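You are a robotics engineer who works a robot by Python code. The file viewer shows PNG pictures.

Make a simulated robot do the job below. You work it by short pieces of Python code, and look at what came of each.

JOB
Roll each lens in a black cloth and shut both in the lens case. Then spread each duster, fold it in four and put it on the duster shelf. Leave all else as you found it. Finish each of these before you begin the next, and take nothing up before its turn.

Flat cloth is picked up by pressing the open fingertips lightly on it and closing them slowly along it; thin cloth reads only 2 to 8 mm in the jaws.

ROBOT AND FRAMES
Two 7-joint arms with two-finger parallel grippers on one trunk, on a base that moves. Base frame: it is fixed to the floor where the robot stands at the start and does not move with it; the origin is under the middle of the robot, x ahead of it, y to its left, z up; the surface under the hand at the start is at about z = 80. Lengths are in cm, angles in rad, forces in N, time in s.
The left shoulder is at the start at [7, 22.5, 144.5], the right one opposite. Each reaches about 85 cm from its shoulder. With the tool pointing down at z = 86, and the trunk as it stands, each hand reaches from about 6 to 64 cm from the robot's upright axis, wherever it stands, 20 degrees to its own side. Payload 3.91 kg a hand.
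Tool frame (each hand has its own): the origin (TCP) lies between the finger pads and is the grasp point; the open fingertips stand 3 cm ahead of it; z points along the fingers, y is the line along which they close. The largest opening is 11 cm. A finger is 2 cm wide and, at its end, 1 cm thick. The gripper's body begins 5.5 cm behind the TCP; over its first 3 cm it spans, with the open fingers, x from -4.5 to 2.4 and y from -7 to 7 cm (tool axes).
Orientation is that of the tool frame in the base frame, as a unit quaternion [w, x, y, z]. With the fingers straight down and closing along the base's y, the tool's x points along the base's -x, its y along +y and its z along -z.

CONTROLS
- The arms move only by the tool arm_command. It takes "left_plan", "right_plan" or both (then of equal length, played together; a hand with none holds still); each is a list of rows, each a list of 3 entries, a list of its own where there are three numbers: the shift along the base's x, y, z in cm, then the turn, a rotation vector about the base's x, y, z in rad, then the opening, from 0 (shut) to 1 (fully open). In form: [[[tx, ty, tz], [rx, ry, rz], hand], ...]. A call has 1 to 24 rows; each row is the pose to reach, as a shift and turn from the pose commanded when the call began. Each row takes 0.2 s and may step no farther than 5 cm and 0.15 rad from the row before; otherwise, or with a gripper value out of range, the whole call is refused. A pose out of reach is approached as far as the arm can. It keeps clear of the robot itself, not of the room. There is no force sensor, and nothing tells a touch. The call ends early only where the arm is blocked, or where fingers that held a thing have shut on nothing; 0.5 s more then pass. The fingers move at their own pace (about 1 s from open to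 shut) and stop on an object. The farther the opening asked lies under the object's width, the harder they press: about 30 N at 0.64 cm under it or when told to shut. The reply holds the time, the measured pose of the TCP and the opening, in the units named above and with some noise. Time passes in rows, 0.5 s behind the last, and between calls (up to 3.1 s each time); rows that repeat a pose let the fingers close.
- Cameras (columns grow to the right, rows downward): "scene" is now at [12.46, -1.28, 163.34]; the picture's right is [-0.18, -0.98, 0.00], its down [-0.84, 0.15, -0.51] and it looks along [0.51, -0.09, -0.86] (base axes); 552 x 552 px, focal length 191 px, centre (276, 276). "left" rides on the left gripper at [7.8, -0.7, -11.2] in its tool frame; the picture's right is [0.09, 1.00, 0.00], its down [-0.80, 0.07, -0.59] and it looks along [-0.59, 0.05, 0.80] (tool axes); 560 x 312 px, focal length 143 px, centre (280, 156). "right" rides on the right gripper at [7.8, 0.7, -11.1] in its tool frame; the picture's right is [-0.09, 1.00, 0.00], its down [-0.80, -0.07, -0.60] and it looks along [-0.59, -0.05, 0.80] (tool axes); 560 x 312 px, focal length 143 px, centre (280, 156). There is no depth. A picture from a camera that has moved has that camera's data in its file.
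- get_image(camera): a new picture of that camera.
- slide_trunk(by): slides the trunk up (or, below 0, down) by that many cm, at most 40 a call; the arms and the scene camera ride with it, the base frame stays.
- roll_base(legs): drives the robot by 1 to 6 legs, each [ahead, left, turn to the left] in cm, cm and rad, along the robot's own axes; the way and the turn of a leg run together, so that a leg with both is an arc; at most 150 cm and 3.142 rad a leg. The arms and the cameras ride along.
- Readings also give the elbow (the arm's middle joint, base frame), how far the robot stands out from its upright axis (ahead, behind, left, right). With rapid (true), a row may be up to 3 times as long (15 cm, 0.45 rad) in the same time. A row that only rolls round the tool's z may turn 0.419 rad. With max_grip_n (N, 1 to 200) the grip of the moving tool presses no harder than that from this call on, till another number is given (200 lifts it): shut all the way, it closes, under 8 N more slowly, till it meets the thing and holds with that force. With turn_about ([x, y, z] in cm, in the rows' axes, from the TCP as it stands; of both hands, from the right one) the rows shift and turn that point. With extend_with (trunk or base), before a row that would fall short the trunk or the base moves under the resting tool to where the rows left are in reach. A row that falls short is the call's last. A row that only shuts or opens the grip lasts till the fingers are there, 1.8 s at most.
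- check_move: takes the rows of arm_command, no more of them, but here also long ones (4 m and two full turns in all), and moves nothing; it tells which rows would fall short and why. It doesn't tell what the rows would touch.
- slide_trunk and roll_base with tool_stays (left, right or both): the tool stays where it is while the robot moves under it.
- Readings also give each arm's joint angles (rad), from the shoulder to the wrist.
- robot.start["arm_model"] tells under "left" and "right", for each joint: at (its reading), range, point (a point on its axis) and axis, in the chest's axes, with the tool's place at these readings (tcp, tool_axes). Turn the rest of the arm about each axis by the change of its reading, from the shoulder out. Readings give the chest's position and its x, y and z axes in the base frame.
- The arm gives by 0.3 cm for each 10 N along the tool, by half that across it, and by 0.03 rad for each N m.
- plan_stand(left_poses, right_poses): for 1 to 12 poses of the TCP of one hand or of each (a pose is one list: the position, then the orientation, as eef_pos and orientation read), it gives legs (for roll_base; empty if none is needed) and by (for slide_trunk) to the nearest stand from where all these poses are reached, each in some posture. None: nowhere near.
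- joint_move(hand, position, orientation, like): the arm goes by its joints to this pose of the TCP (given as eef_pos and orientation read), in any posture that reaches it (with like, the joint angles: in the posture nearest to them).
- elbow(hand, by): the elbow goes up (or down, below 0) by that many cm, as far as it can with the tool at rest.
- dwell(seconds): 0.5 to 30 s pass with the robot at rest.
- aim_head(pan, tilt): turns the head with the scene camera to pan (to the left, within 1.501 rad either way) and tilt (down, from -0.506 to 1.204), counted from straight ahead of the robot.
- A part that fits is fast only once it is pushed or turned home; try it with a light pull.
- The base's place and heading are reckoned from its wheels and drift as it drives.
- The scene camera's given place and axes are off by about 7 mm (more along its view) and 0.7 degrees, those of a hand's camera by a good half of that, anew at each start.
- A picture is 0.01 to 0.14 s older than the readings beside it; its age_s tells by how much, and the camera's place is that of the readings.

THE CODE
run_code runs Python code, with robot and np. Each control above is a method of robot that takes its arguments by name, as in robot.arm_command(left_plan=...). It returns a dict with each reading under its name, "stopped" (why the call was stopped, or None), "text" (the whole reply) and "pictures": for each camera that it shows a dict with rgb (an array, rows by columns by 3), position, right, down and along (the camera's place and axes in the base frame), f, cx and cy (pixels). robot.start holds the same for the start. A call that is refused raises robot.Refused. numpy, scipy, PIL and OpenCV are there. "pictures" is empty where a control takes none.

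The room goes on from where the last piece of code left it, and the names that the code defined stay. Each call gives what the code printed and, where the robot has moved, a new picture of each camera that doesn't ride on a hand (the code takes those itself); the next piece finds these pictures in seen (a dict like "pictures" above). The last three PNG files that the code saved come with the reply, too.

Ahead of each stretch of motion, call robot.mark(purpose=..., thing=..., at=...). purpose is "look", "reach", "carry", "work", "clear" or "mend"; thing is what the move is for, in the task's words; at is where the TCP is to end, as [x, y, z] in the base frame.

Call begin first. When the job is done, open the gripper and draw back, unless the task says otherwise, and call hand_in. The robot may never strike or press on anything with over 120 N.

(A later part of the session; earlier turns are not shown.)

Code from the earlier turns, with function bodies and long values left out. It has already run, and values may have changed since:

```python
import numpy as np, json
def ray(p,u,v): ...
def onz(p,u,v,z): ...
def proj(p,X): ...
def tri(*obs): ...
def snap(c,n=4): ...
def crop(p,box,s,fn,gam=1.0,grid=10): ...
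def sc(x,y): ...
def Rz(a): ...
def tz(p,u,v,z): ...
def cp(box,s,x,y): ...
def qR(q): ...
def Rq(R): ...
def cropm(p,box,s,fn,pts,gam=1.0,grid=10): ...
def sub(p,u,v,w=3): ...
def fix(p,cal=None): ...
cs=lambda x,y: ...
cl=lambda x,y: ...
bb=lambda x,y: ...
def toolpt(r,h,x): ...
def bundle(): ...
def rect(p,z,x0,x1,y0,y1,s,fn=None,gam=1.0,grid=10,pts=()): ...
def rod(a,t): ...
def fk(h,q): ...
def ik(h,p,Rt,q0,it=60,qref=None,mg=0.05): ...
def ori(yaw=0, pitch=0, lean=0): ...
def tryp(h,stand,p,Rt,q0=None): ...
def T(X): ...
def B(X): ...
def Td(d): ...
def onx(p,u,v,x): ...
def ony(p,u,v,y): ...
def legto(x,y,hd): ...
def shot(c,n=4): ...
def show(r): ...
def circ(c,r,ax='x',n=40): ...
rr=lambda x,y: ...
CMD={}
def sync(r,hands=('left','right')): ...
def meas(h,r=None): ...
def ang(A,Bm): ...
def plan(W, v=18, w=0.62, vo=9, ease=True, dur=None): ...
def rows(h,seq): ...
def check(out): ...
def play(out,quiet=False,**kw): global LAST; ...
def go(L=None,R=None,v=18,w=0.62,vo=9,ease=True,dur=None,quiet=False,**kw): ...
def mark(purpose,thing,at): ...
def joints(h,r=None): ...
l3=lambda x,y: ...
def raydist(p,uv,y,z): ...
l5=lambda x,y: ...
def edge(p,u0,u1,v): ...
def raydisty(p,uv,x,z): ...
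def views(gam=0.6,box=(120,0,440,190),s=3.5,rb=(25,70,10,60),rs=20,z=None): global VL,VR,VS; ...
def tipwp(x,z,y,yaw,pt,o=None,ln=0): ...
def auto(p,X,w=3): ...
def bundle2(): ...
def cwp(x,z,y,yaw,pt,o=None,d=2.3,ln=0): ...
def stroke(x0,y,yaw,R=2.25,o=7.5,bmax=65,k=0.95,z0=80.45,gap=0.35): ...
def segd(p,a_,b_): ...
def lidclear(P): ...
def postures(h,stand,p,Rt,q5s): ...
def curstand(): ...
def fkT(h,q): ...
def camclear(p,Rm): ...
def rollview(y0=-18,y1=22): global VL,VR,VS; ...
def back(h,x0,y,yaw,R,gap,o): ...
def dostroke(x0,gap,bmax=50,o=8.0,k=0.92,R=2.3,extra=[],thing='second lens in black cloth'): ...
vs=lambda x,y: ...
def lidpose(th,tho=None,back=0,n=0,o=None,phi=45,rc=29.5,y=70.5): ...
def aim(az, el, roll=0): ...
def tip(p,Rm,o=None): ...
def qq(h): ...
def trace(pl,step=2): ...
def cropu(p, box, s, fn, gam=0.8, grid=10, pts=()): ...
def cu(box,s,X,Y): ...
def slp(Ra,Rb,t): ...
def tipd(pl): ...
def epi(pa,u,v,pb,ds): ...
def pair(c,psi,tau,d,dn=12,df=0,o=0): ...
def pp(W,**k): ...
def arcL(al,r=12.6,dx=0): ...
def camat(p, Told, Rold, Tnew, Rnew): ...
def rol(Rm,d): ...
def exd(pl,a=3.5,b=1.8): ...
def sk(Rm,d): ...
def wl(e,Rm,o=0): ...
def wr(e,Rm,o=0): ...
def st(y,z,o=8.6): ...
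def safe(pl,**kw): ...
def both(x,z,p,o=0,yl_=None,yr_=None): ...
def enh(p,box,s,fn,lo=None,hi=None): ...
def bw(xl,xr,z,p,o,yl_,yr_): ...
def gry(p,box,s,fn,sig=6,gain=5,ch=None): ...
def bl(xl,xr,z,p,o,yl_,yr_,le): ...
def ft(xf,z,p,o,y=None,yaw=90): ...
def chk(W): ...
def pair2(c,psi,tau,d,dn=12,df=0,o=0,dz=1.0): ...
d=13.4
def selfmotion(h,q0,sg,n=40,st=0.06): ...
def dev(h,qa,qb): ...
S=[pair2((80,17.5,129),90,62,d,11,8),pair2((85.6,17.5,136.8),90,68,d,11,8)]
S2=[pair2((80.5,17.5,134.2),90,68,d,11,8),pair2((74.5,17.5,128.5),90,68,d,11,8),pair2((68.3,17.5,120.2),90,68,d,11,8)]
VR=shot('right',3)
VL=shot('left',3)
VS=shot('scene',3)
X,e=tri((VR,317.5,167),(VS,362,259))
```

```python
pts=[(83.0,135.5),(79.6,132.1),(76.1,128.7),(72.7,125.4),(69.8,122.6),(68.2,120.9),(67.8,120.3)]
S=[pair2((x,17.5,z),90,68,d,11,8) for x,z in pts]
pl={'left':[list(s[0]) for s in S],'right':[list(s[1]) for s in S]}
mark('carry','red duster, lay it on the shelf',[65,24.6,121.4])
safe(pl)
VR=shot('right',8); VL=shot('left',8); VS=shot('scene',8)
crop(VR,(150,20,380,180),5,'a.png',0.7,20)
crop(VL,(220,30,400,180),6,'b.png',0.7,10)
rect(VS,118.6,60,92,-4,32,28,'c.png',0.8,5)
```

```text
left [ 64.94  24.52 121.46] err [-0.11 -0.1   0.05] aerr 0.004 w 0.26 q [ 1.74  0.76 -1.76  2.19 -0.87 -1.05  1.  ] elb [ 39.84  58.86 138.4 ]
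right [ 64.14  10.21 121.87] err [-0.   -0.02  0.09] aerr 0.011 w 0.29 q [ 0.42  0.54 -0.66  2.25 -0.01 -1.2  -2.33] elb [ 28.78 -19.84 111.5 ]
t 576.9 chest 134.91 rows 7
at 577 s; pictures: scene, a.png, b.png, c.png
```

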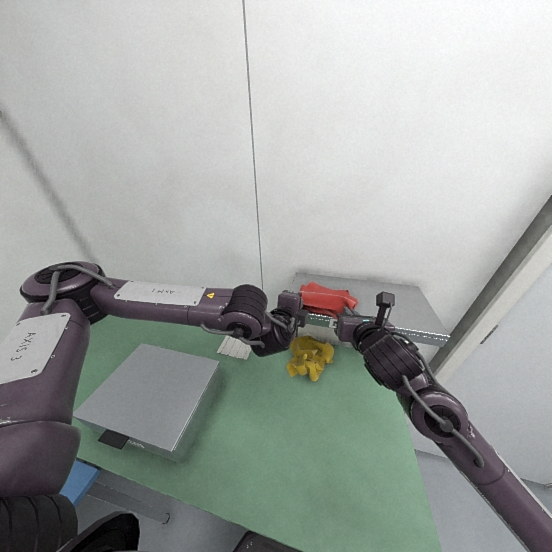

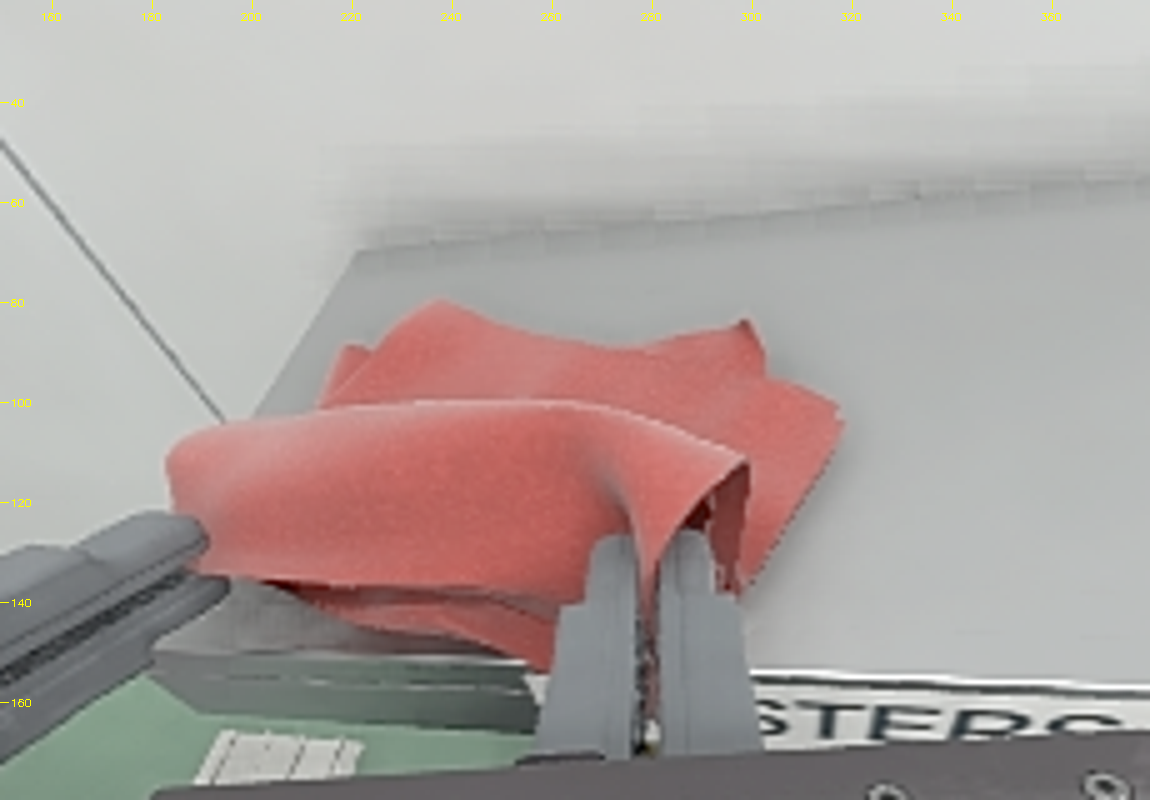

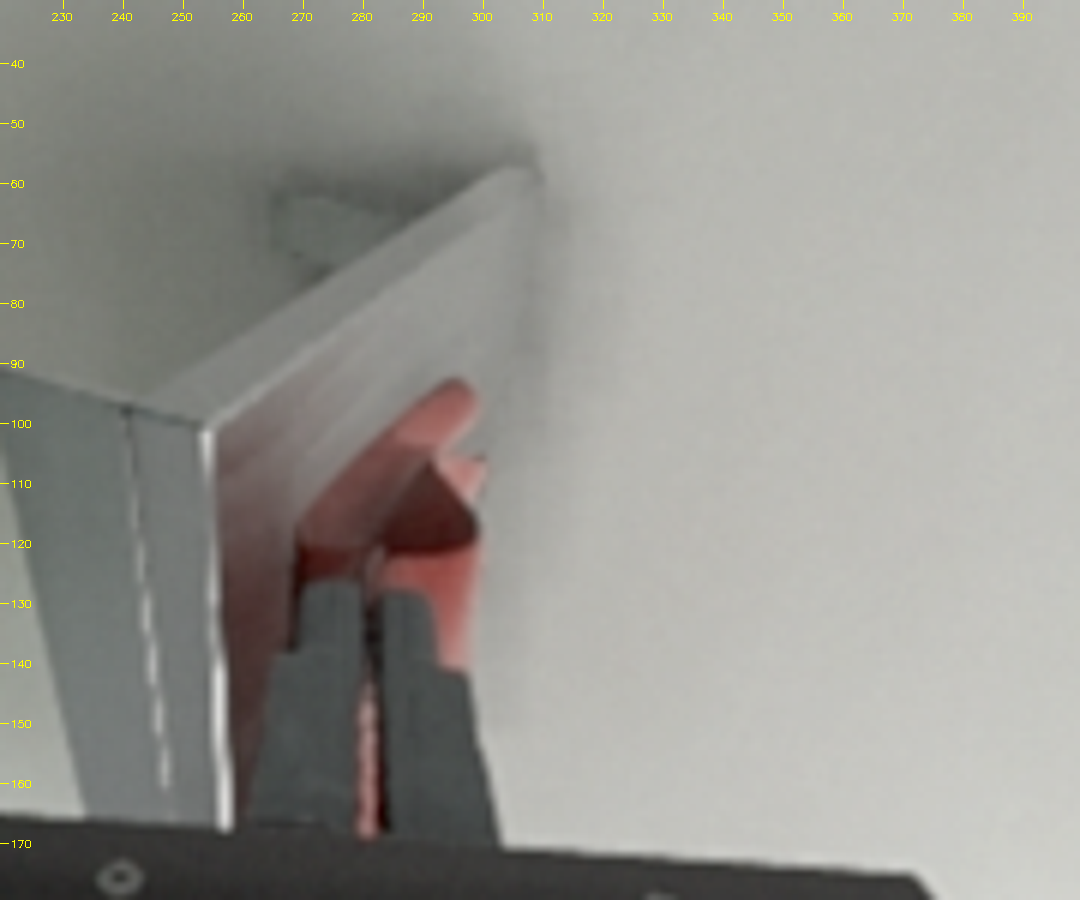

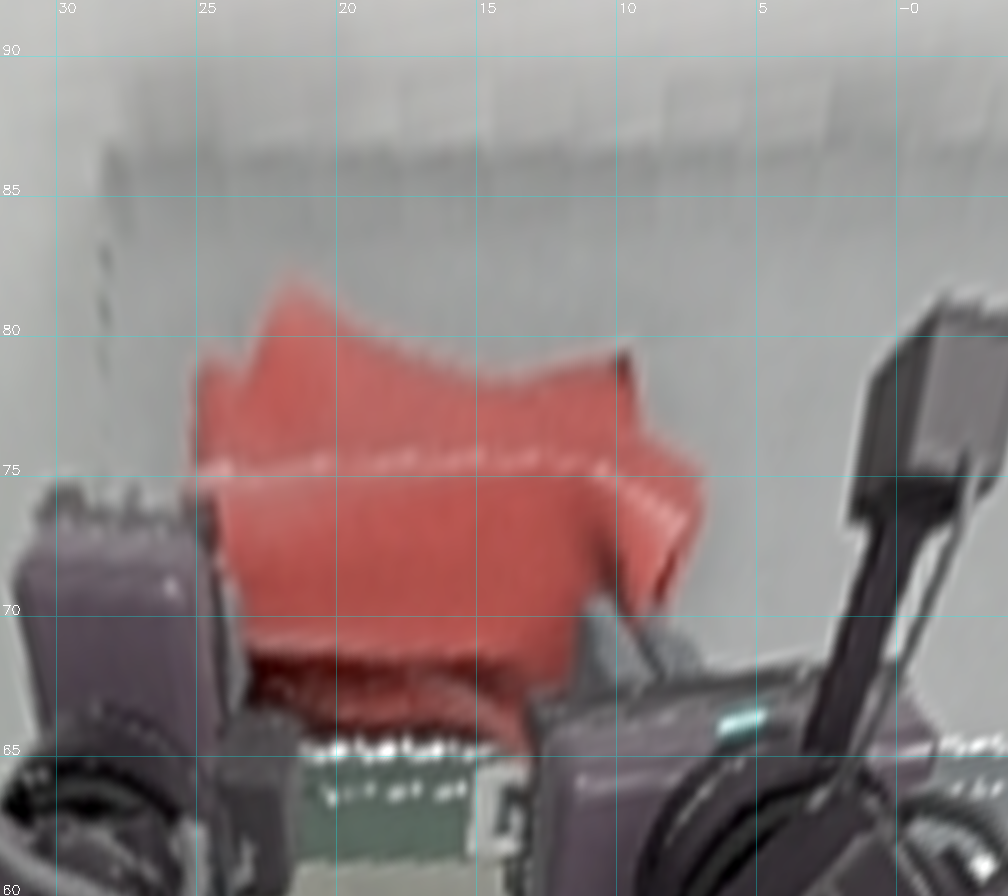

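```python
S=[pair2((65.8,17.5,120.8),90,72,d,11,8),pair2((63.2,17.5,119.8),90,78,d,11,8)]
mark('work','red duster, draw it straight on the shelf',[60.3,24.6,120.4])
safe(pp(S,v=9))
VR=shot('right',8); VL=shot('left',8); VS=shot('scene',8)
crop(VR,(150,20,380,180),5,'a.png',0.7,20)
crop(VL,(220,30,400,180),6,'b.png',0.7,10)
rect(VS,118.6,56,90,-4,32,28,'c.png',0.8,5)
```

```text
left [ 60.18  24.55 120.47] err [-0.11 -0.07  0.05] aerr 0.005 w 0.26 q [ 1.98  0.67 -2.18  2.35 -0.53 -1.34  1.01] elb [ 40.16  56.78 143.6 ]
right [ 59.35  10.21 120.69] err [ 0.   -0.02  0.07] aerr 0.005 w 0.29 q [ 0.91  0.79 -1.58  2.34  1.12 -1.07 -2.73] elb [ 34.46 -25.35 121.1 ]
t 578.4 chest 134.92 rows 5
at 578 s; pictures: scene, a.png, b.png, c.png
```

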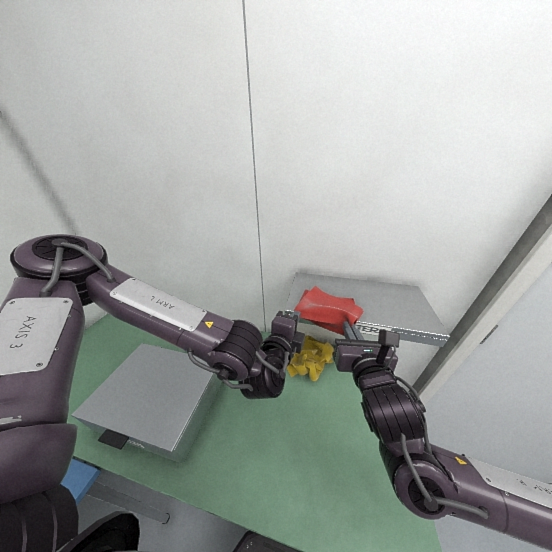

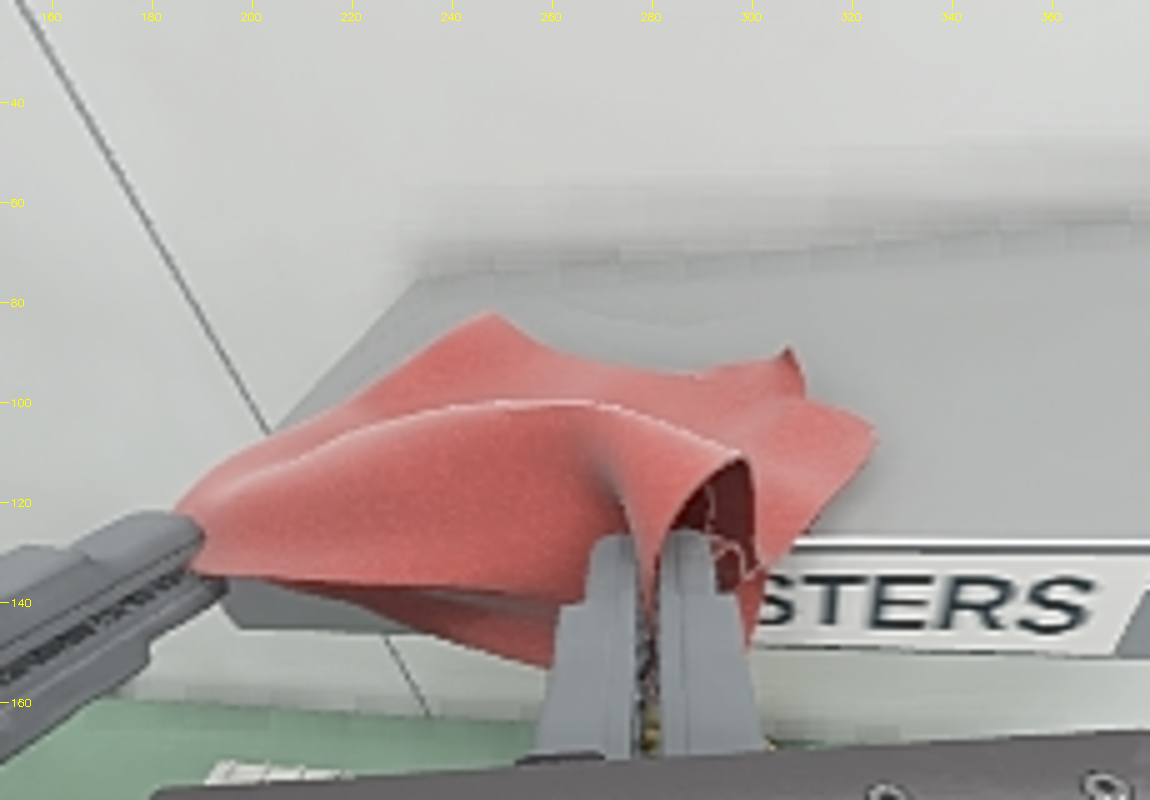

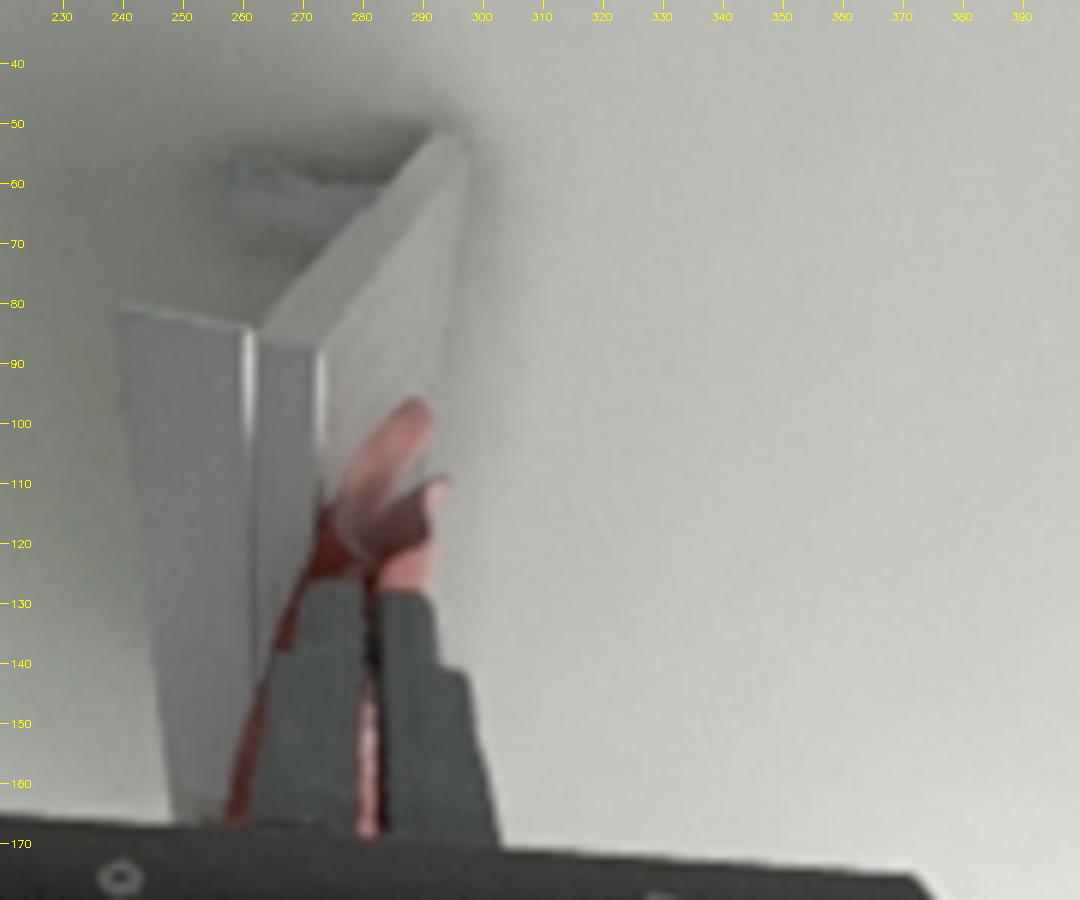

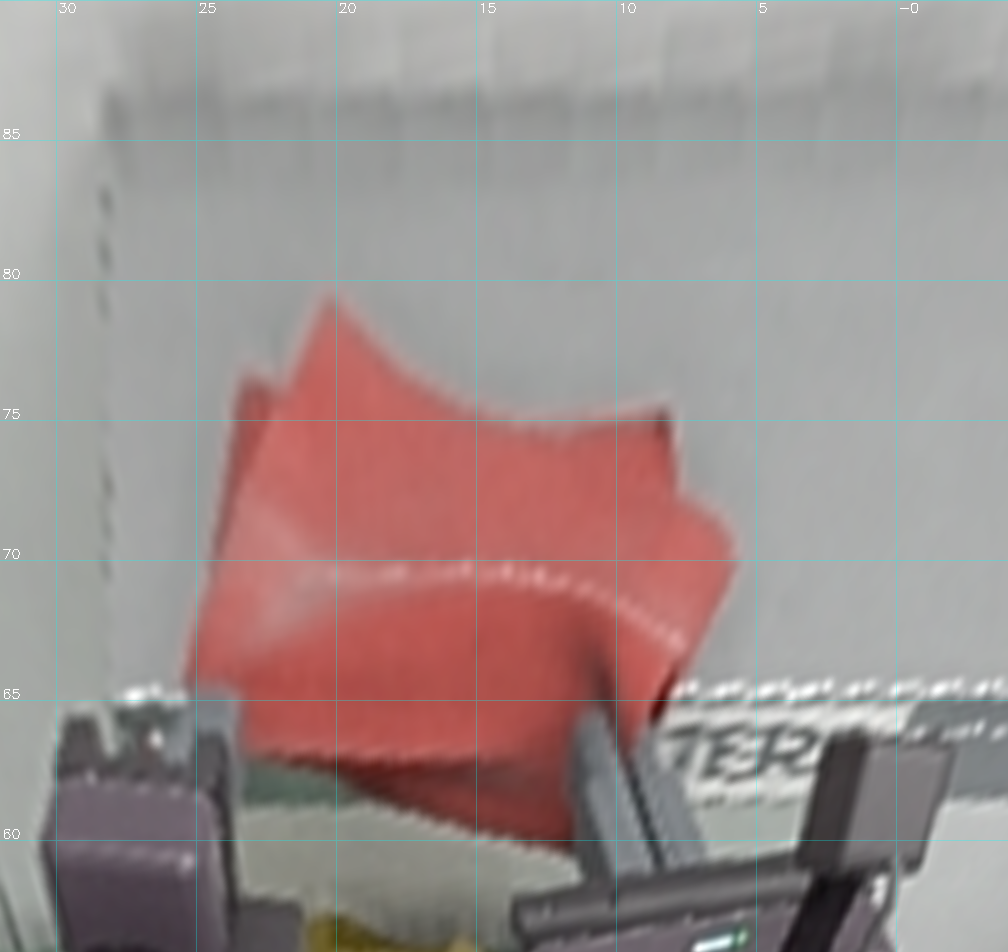

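```python
S=[pair2((66.5,17.7,120.1),90,79,d,11,8),pair2((70.6,17.9,120.2),90,78,d,11,8)]
mark('carry','red duster, slide it well onto the shelf',[67.7,25,120.8])
safe(pp(S,v=5))
VR=shot('right',8); VL=shot('left',8); VS=shot('scene',8)
crop(VR,(150,20,380,180),5,'a.png',0.7,20)
crop(VL,(220,30,400,180),6,'b.png',0.7,10)
rect(VS,118.6,56,90,-4,32,28,'c.png',0.8,5)
```

```text
left [ 67.61  24.92 120.87] err [-0.08 -0.1   0.05] aerr 0.005 w 0.26 q [ 2.15  0.51 -2.39  2.14 -0.35 -1.13  1.05] elb [ 40.29  52.98 148.5 ]
right [ 66.69  10.68 121.08] err [-0.05  0.05  0.06] aerr 0.004 w 0.29 q [ 0.86  0.79 -1.27  2.15  0.47 -1.03 -2.24] elb [ 34.1  -25.29 120.7 ]
t 580.9 chest 134.91 rows 10
at 581 s; pictures: scene, a.png, b.png, c.png
```

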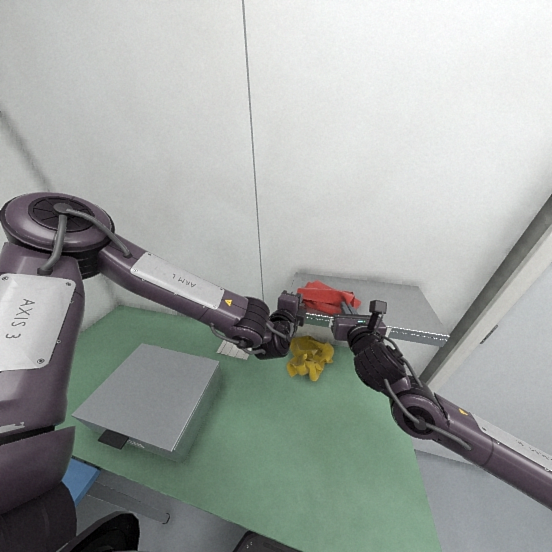

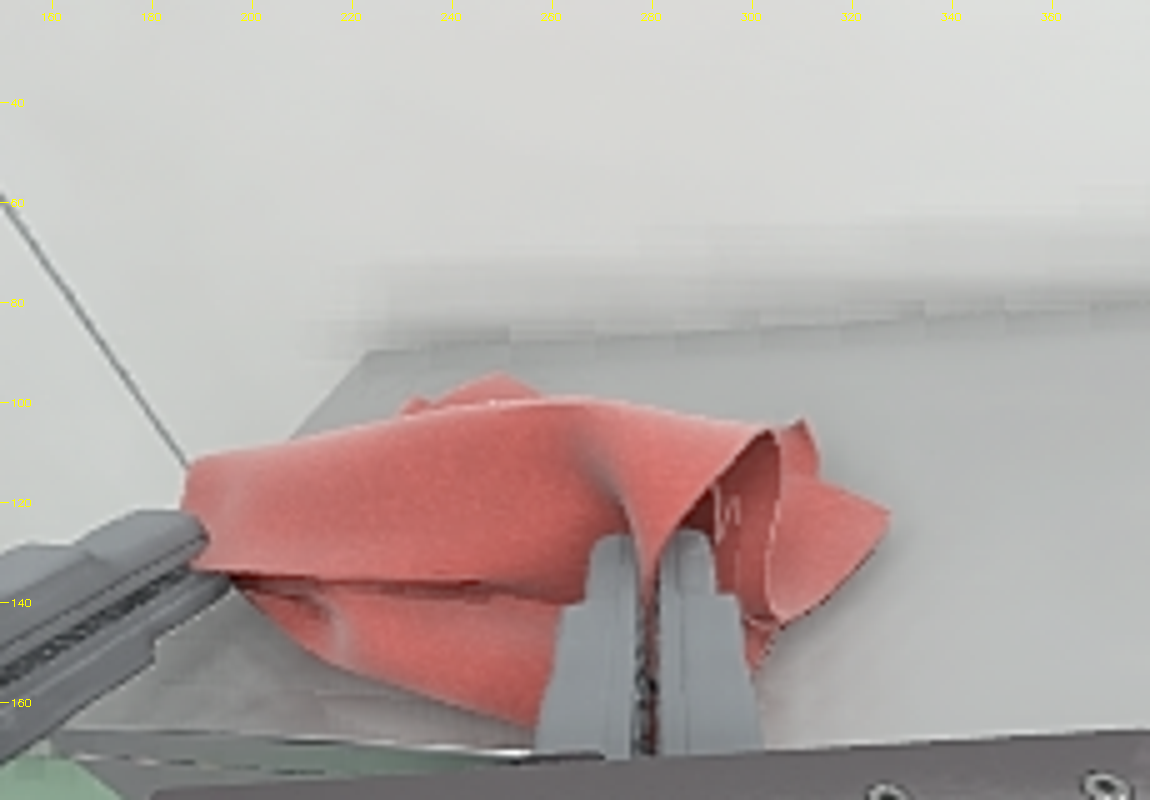

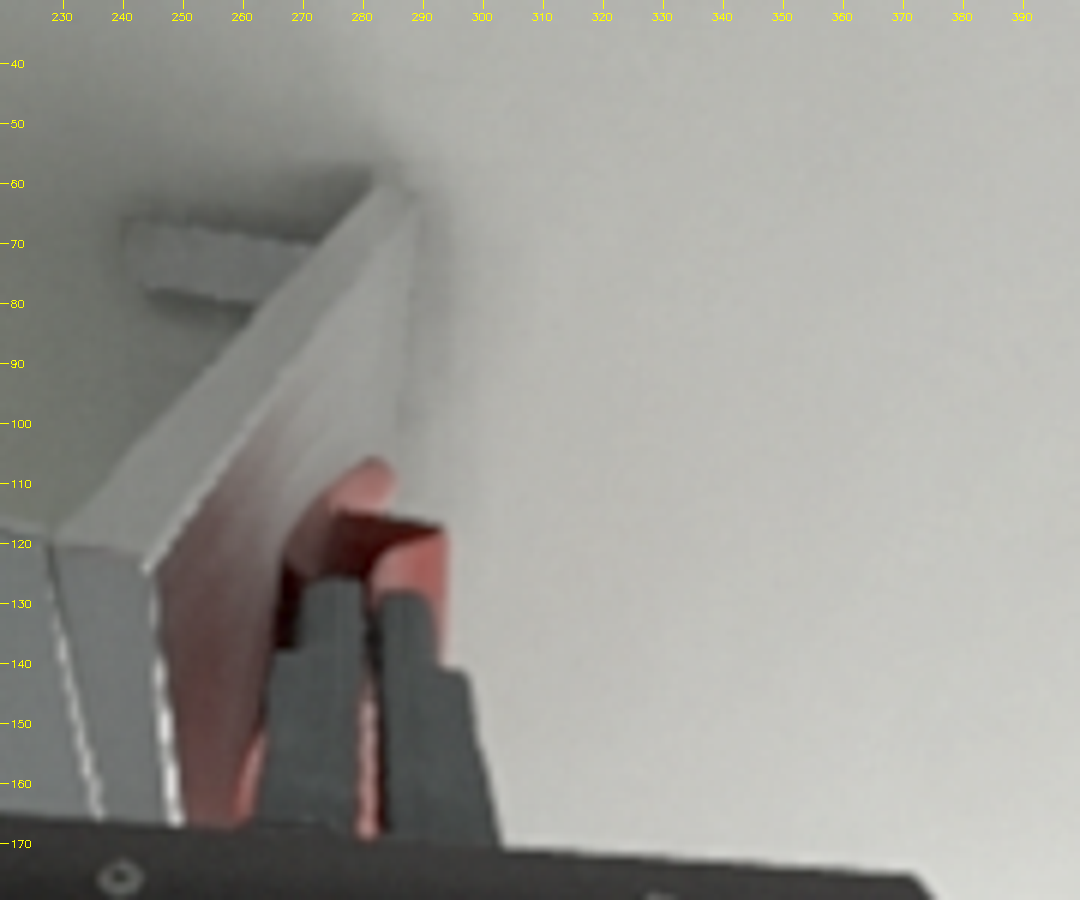

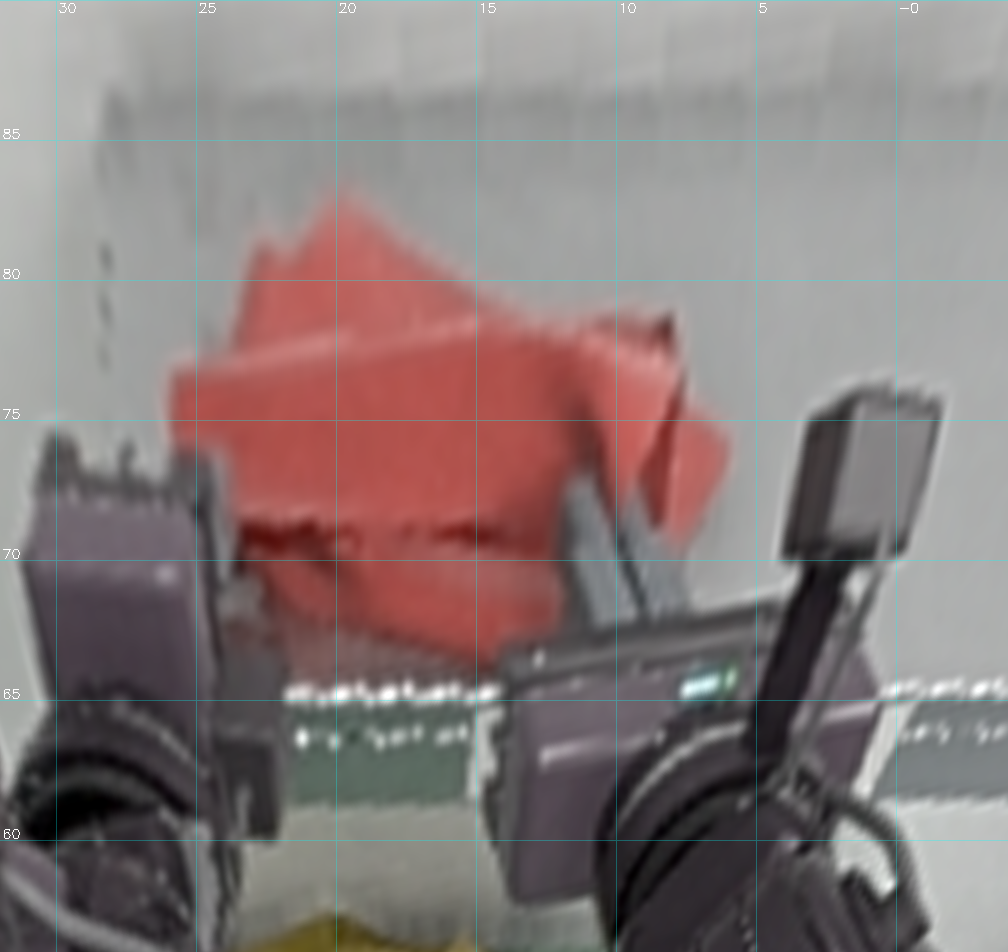

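```python
for dn_,tau_ in ((60,86),(50,86),(68,86)):
    S=[pair2((67.5,17.9,121.3),90,80,d,22,8,dz=1.1),pair2((64.5,17.9,120.6),90,84,d,(22+dn_)/2,6,dz=1.3),pair2((63.4,17.9,119.6),90,tau_,d,dn_,5,dz=1.5)]
    print(dn_,check(pp(S,v=8)))
    w=S[-1][1];Rm=w[1];c=w[0]-5.5*Rm[:,2]
    print(np.round([c+a*Rm[:,1]+b*Rm[:,0] for a in(-7,7) for b in(-4.5,2.4)],1))
```

```text
60 every row is in reach
[[ 51.3   7.3 115.9]
 [ 51.8   7.3 122.8]
 [ 63.4   0.3 115.1]
 [ 63.9   0.3 122. ]]
50 every row is in reach
[[ 50.8   9.2 116. ]
 [ 51.3   9.2 122.9]
 [ 61.5   0.2 115.2]
 [ 62.    0.2 122.1]]
68 every row is in reach
[[ 51.9   5.9 115.9]
 [ 52.4   5.9 122.8]
 [ 64.9   0.7 115. ]
 [ 65.4   0.7 121.9]]
at 581 s; pictures: scene
```

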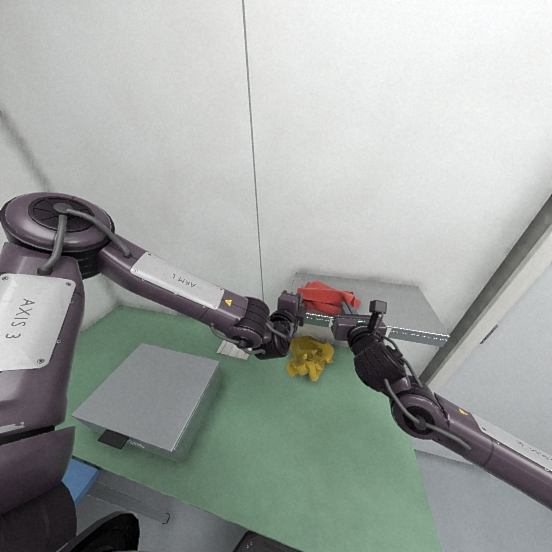

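```python
dn_,tau_=60,86
S=[pair2((67.5,17.9,121.3),90,80,d,22,8,dz=1.1),pair2((64.5,17.9,120.6),90,84,d,(22+dn_)/2,6,dz=1.3),pair2((63.4,17.9,119.6),90,tau_,d,dn_,5,dz=1.5)]
mark('mend','red duster, draw it straight with the right hand along the fold',[60.4,8.6,119.8])
safe(pp(S,v=8))
VR=shot('right',8); VL=shot('left',8); VS=shot('scene',8)
crop(VR,(200,20,430,180),5,'a.png',0.7,20)
crop(VL,(220,30,400,180),6,'b.png',0.7,10)
rect(VS,118.6,56,90,-4,32,28,'c.png',0.8,5)
```

```text
left [ 60.37  24.67 119.86] err [-0.05 -0.19  0.05] aerr 0.007 w 0.26 q [ 2.01  0.5  -2.33  2.31 -0.43 -1.54  1.08] elb [ 42.07  52.71 145.2 ]
right [ 60.4    8.52 119.83] err [-0.01 -0.09  0.02] aerr 0.009 w 0.29 q [ 0.77  1.23 -1.15  2.1   0.05  0.24 -1.93] elb [ 25.46 -33.   127.  ]
t 583.4 chest 134.88 rows 10
at 583 s; pictures: scene, a.png, b.png, c.png
```

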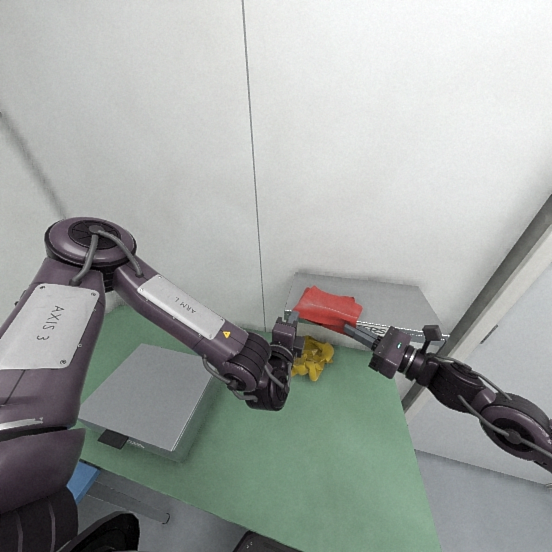

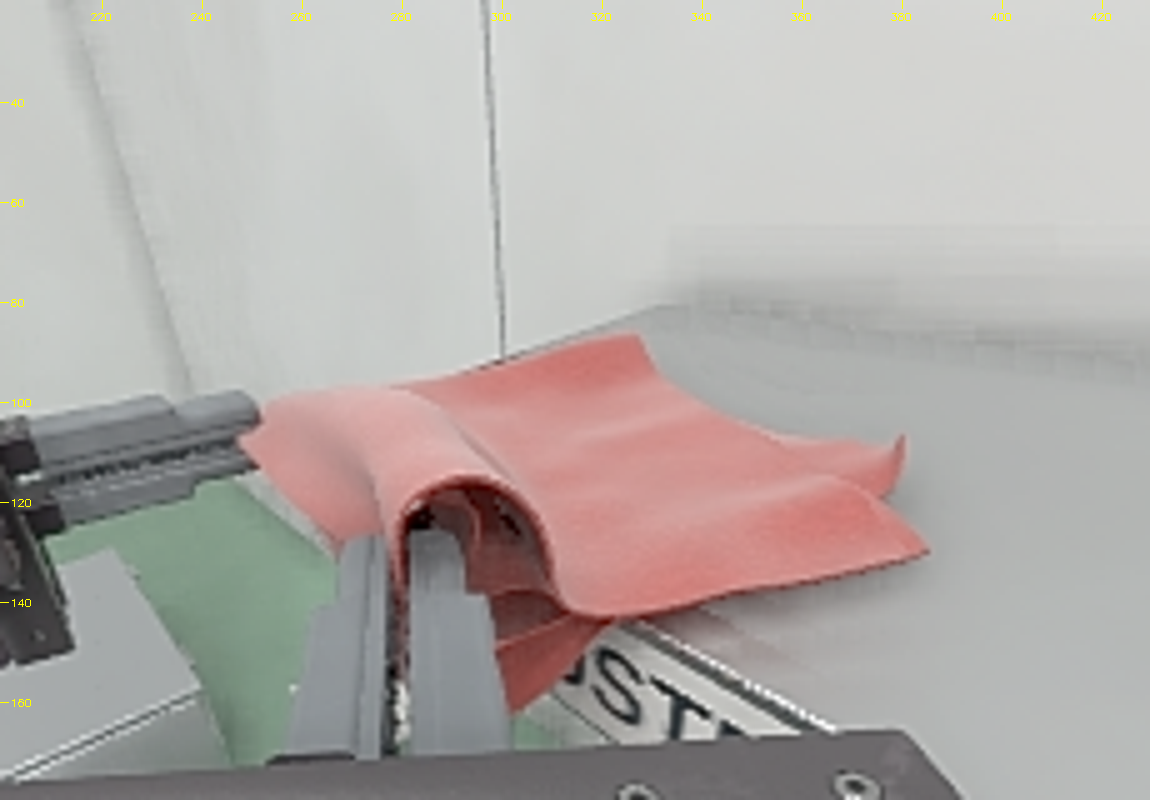

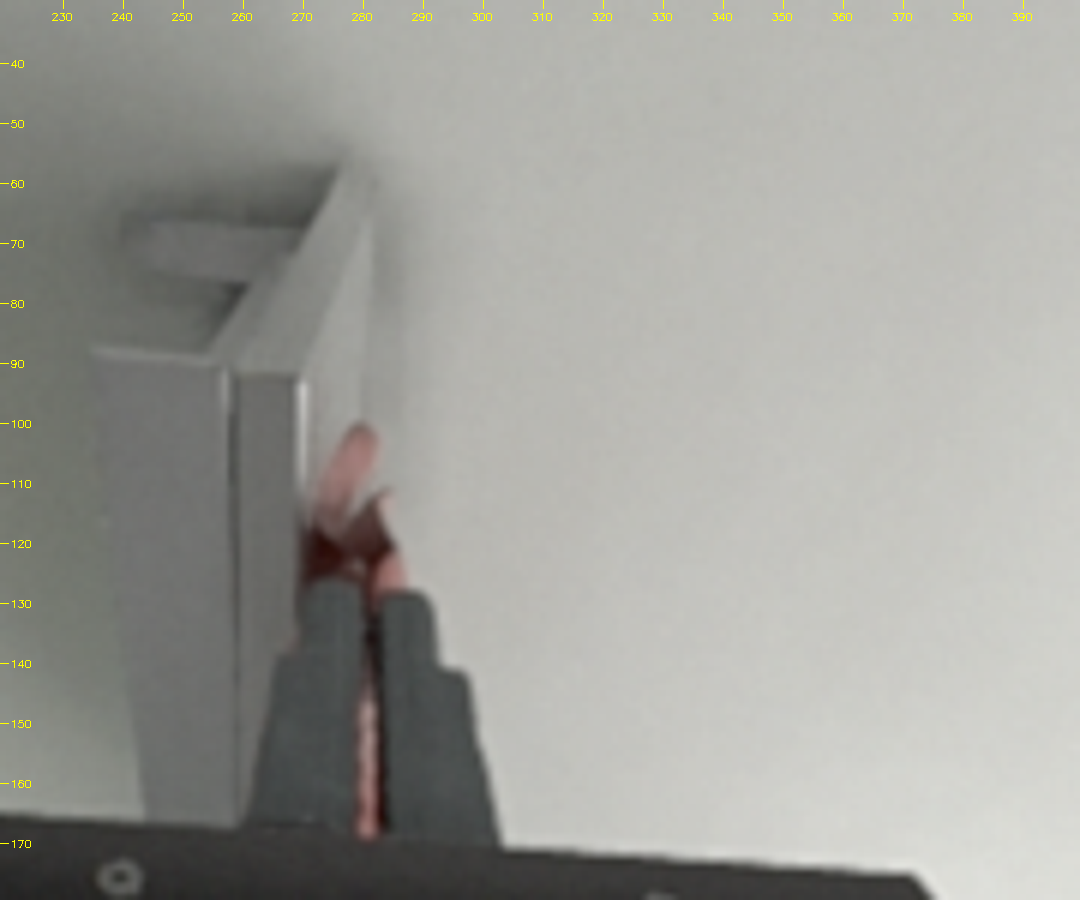

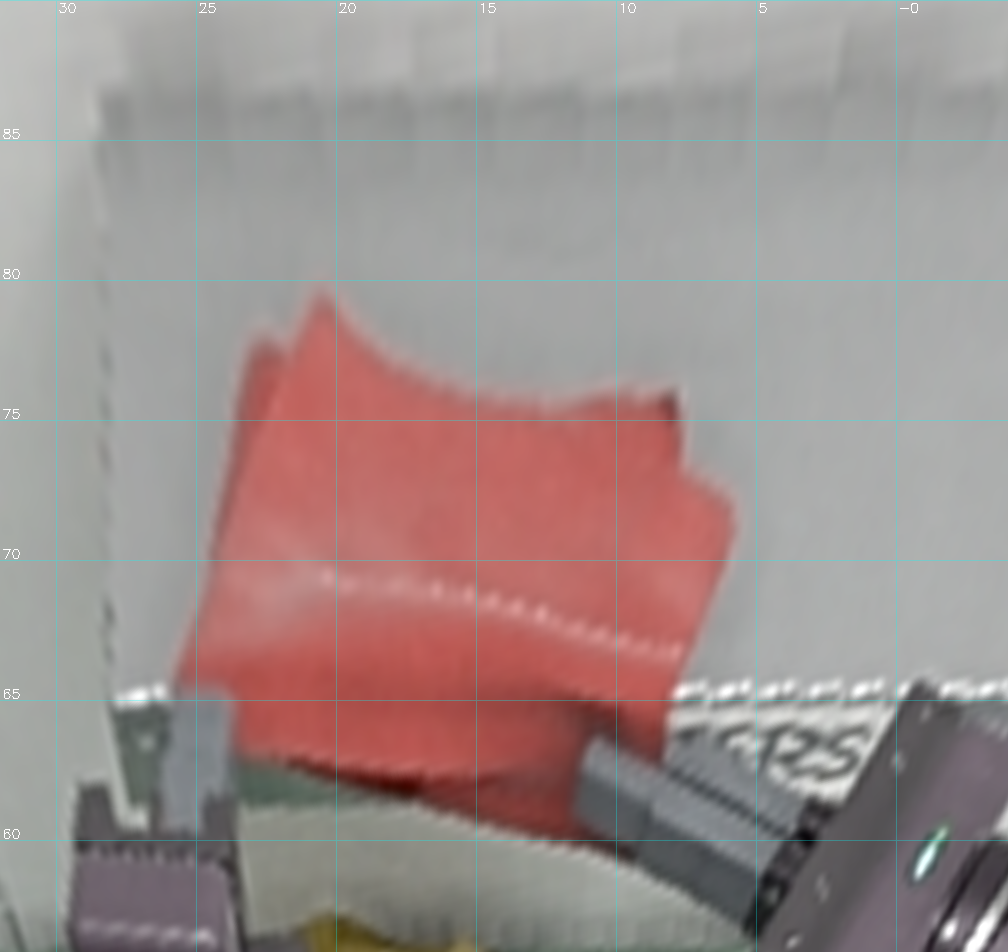

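```python
def pr(x,z,tl,tr,dn,cy=17.6,df=8,dzx=1.2,dzz=0.6,o=0,dd=None):
    Z=Rz(np.pi/2);dd=d if dd is None else dd
    return tip((x,cy+dd/2,z),Z@ori(-180,-df,-tl),o),tip((x-dzx,cy-dd/2,z+dzz),Z@ori(90,dn,-tr),o)
S=[pr(65.5,123.5,80,76,56,dzx=1.4,dzz=0.2),pr(72,131,68,55,48),pr(84,135.5,58,36,42,dzx=0.6,dzz=0.8)]
S2=[pr(78,129.5,62,45,45),pr(70,123.5,72,66,52),pr(65,120.3,82,82,57)]
print(check(pp(S+S2,v=12)))
mark('mend','red duster, hang it again over the shelf',[81.5,24.7,137])
safe(pp(S,v=11,w=0.5))
LAST=robot.dwell(seconds=1.0)
VR=shot('right',3); VL=shot('left',3); VS=shot('scene',3)
crop(VR,(190,60,400,200),5.5,'a.png',0.7,10)
crop(VL,(150,70,330,200),6,'b.png',0.7,10)
crop(VS,(260,200,400,320),8,'c.png',0.7,10)
```

```text
every row is in reach
left [ 81.37  24.62 137.13] err [-0.11 -0.1   0.06] aerr 0.009 w 0.26 q [ 1.85  0.48 -1.41  1.38 -1.09 -0.48  0.68] elb [ 43.26  51.83 142.9 ]
right [ 82.14   8.86 138.14] err [ 0.05 -0.03  0.04] aerr 0.006 w 0.26 q [ 1.81  0.4  -1.22  0.8  -1.22  0.31 -1.26] elb [ 44.19 -15.25 142.2 ]
t 587.1 chest 134.89 rows 16
at 589 s; pictures: scene, a.png, b.png, c.png
```

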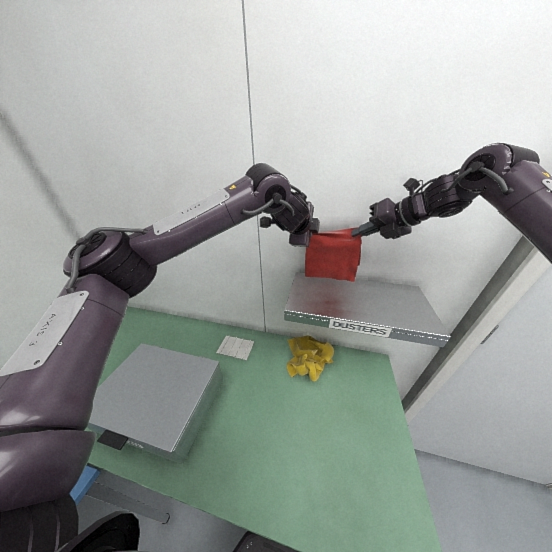

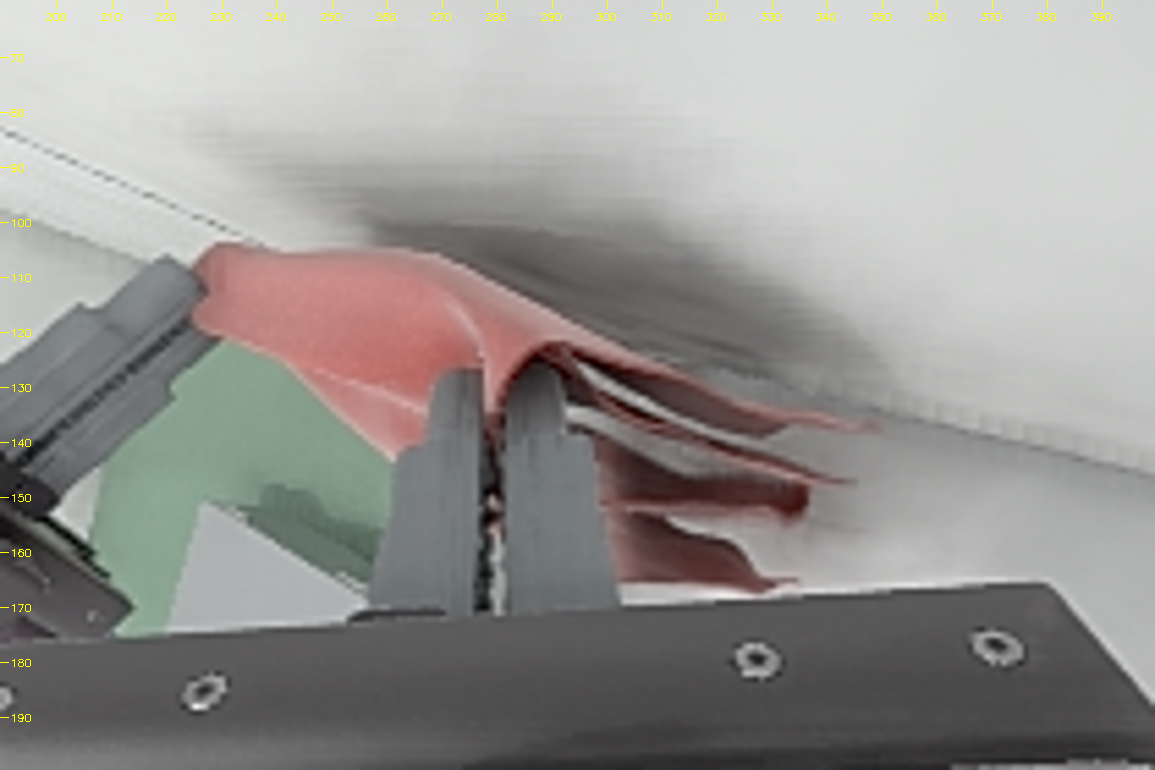

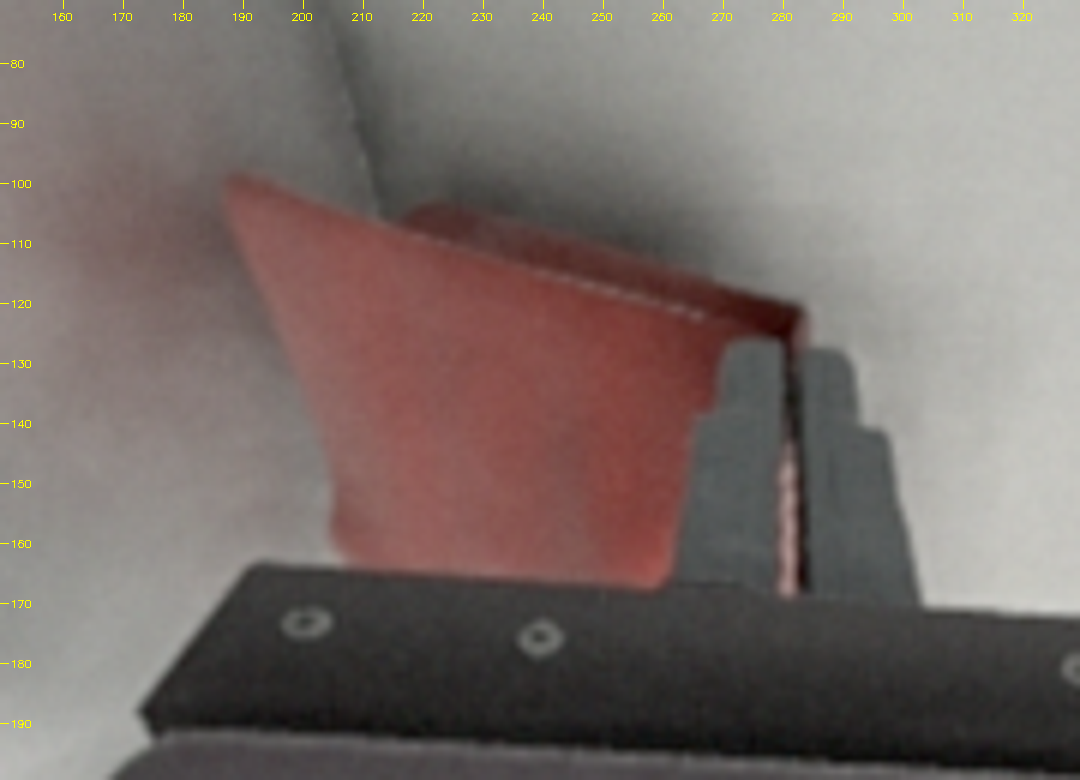

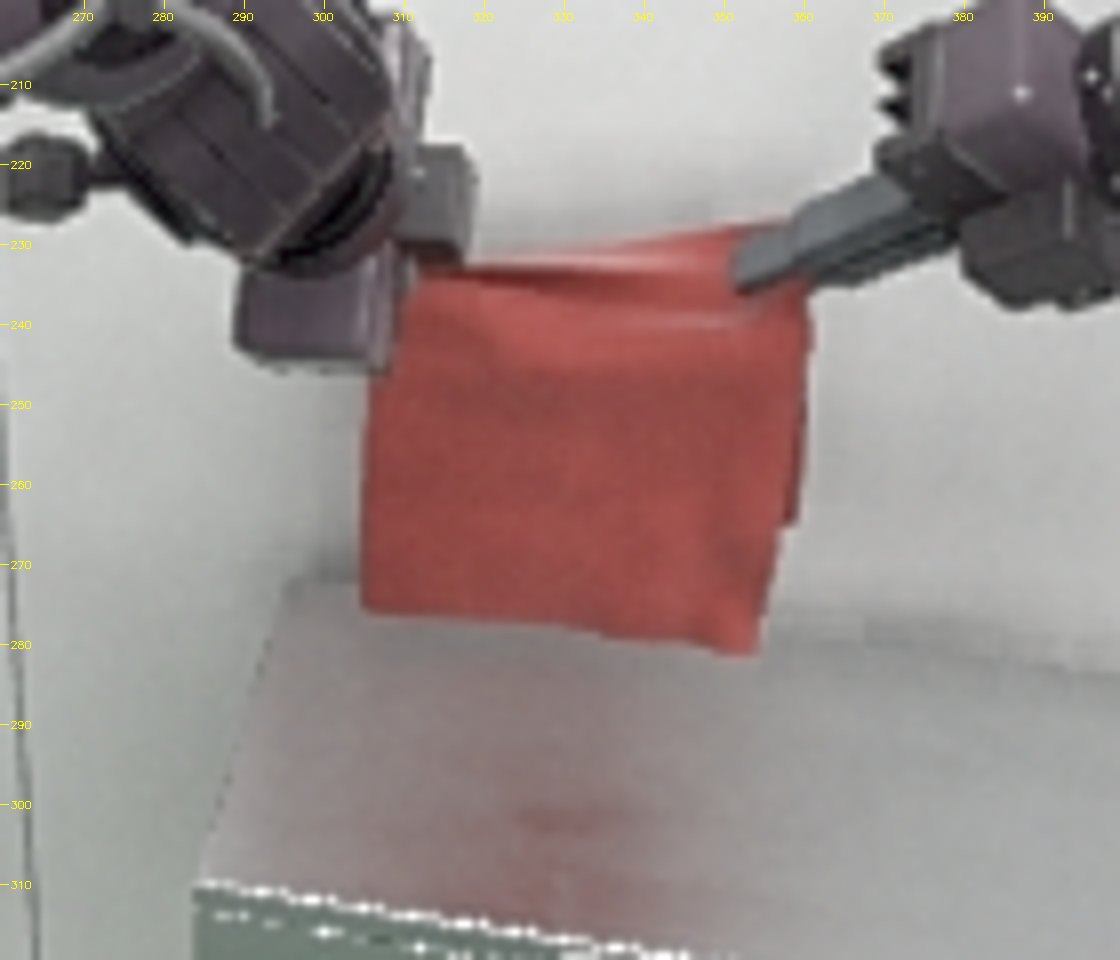

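```python
for nm,obs in [('near fold',[(VL,187.5,99),(VS,305,276)]),('near outer open',[(VR,335,165),(VS,354,281.5)]),('far outer open',[(VR,350,137.5),(VS,359,265)]),('far inner open',[(VR,345,147.5),(VS,359,265)])]:
    X,e=tri(*obs);print(nm,np.round(T(X),1),e)
print([np.round(onx(VL,222,103,x),1) for x in(85,86,87)])
print([np.round(tz(VR,336,152,z),1) for z in(120,121,122)],[np.round(tz(VR,345,147.5,z),1) for z in(122,123,124)])
```

```text
near fold [ 82.5  24.3 120.1] [array([-0.2, -0.1]), array([ 0.1, -0. ])]
near outer open [ 81.4   8.1 121.1] [array([0.8, 0.7]), array([-0.5, -0.3])]
far outer open [ 86.6   6.7 124.7] [array([0.6, 0.4]), array([-0.3, -0.2])]
far inner open [ 84.9   6.8 125.5] [array([-0.6, -0.5]), array([0.3, 0.2])]
[array([ 85. ,  24.2, 124.5]), array([ 86. ,  23.5, 123.2]), array([ 87. ,  22.7, 121.8])]
[array([ 83.8,   9.3, 120. ]), array([ 83.8,   9. , 121. ]), array([ 83.8,   8.7, 122. ])] [array([ 85. ,   7.6, 122. ]), array([ 85. ,   7.3, 123. ]), array([ 84.9,   7.1, 124. ])]
at 589 s; pictures: none, as the robot has not moved
```

```python
def bodypts(p,Rm,o=0):
    P=[]
    for z,xs,ys in((-5.5,(-4.5,2.6),7.2),(-8.5,(-4.5,3.2),7.6),(-12,(-3.5,3.5),7.6),(-14,(-5,5),5),(-19,(-5.5,5.5),5.5)):
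        for x in np.linspace(xs[0],xs[1],4):
            for y in np.linspace(-ys,ys,9): P.append((x,y,z))
    for x in(6,9.6):
        for y in(-2.3,2.3):
            for z in(-9.3,-13): P.append((x,y,z))
    for z,t,w in((3,1.0,1.0),(0,1.7,1.1),(-5.5,2.4,1.3)):
        for s in(-1,1):
            for x in(-w,w): P.append((x,s*(o/2+t),z));P.append((x,s*o/2,z))
    return p+np.array(P)@Rm.T
def boxd(P,lo,hi):
    dd=np.maximum(np.array(lo)-P,P-np.array(hi));return np.where(dd.max(1)>0,np.linalg.norm(np.maximum(dd,0),axis=1),dd.max(1))
def shelfclr(pl):
    out={}
    for h,s in pl.items():
        out[h]=[round(float(min(boxd(bodypts(*w),(65.7,-14.4,114),(88,28.4,118.3)).min(),(87.4-bodypts(*w)[:,0]).min())),1) for w in s]
    return out
seq=[(83.7,134.3,58,37,42),(80.7,132.5,60,42,40),(77.5,130.6,63,49,37),(74.2,128,67,56,34),(71,125.2,71,63,32),(68.4,122.6,76,70,32),(66.8,120.7,80,77,35),(66.2,119.9,82,82,40)]
S=[pr(x,z,tl,tr,dn,dzx=0.6+0.8*i/7,dzz=0.5-0.4*i/7) for i,(x,z,tl,tr,dn) in enumerate(seq)]
pl={'left':[list(s[0]) for s in S],'right':[list(s[1]) for s in S]}
print(shelfclr(pl));print(check(pl))
for h in pl:
    pr_=CMD[h];o=[]
    for w in pl[h]: o.append((round(float(np.linalg.norm(w[0]-pr_[0])),1),round(float(ang(w[1],pr_[1])),3)));pr_=w
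    print(o)
```

```text
{'left': [3.1, 6.1, 9.3, 6.5, 5.4, 3.3, 1.4, 0.6], 'right': [1.2, 5.6, 9.6, 8.0, 4.8, 3.4, 1.5, 0.7]}
every row is in reach
[(1.2, 0.0), (3.6, 0.035), (3.9, 0.052), (4.4, 0.07), (4.4, 0.07), (3.9, 0.087), (2.7, 0.07), (1.1, 0.035)]
[(1.6, 0.017), (3.8, 0.094), (4.2, 0.133), (4.6, 0.133), (4.7, 0.127), (4.1, 0.122), (2.9, 0.133), (1.3, 0.123)]
at 590 s; pictures: scene
```

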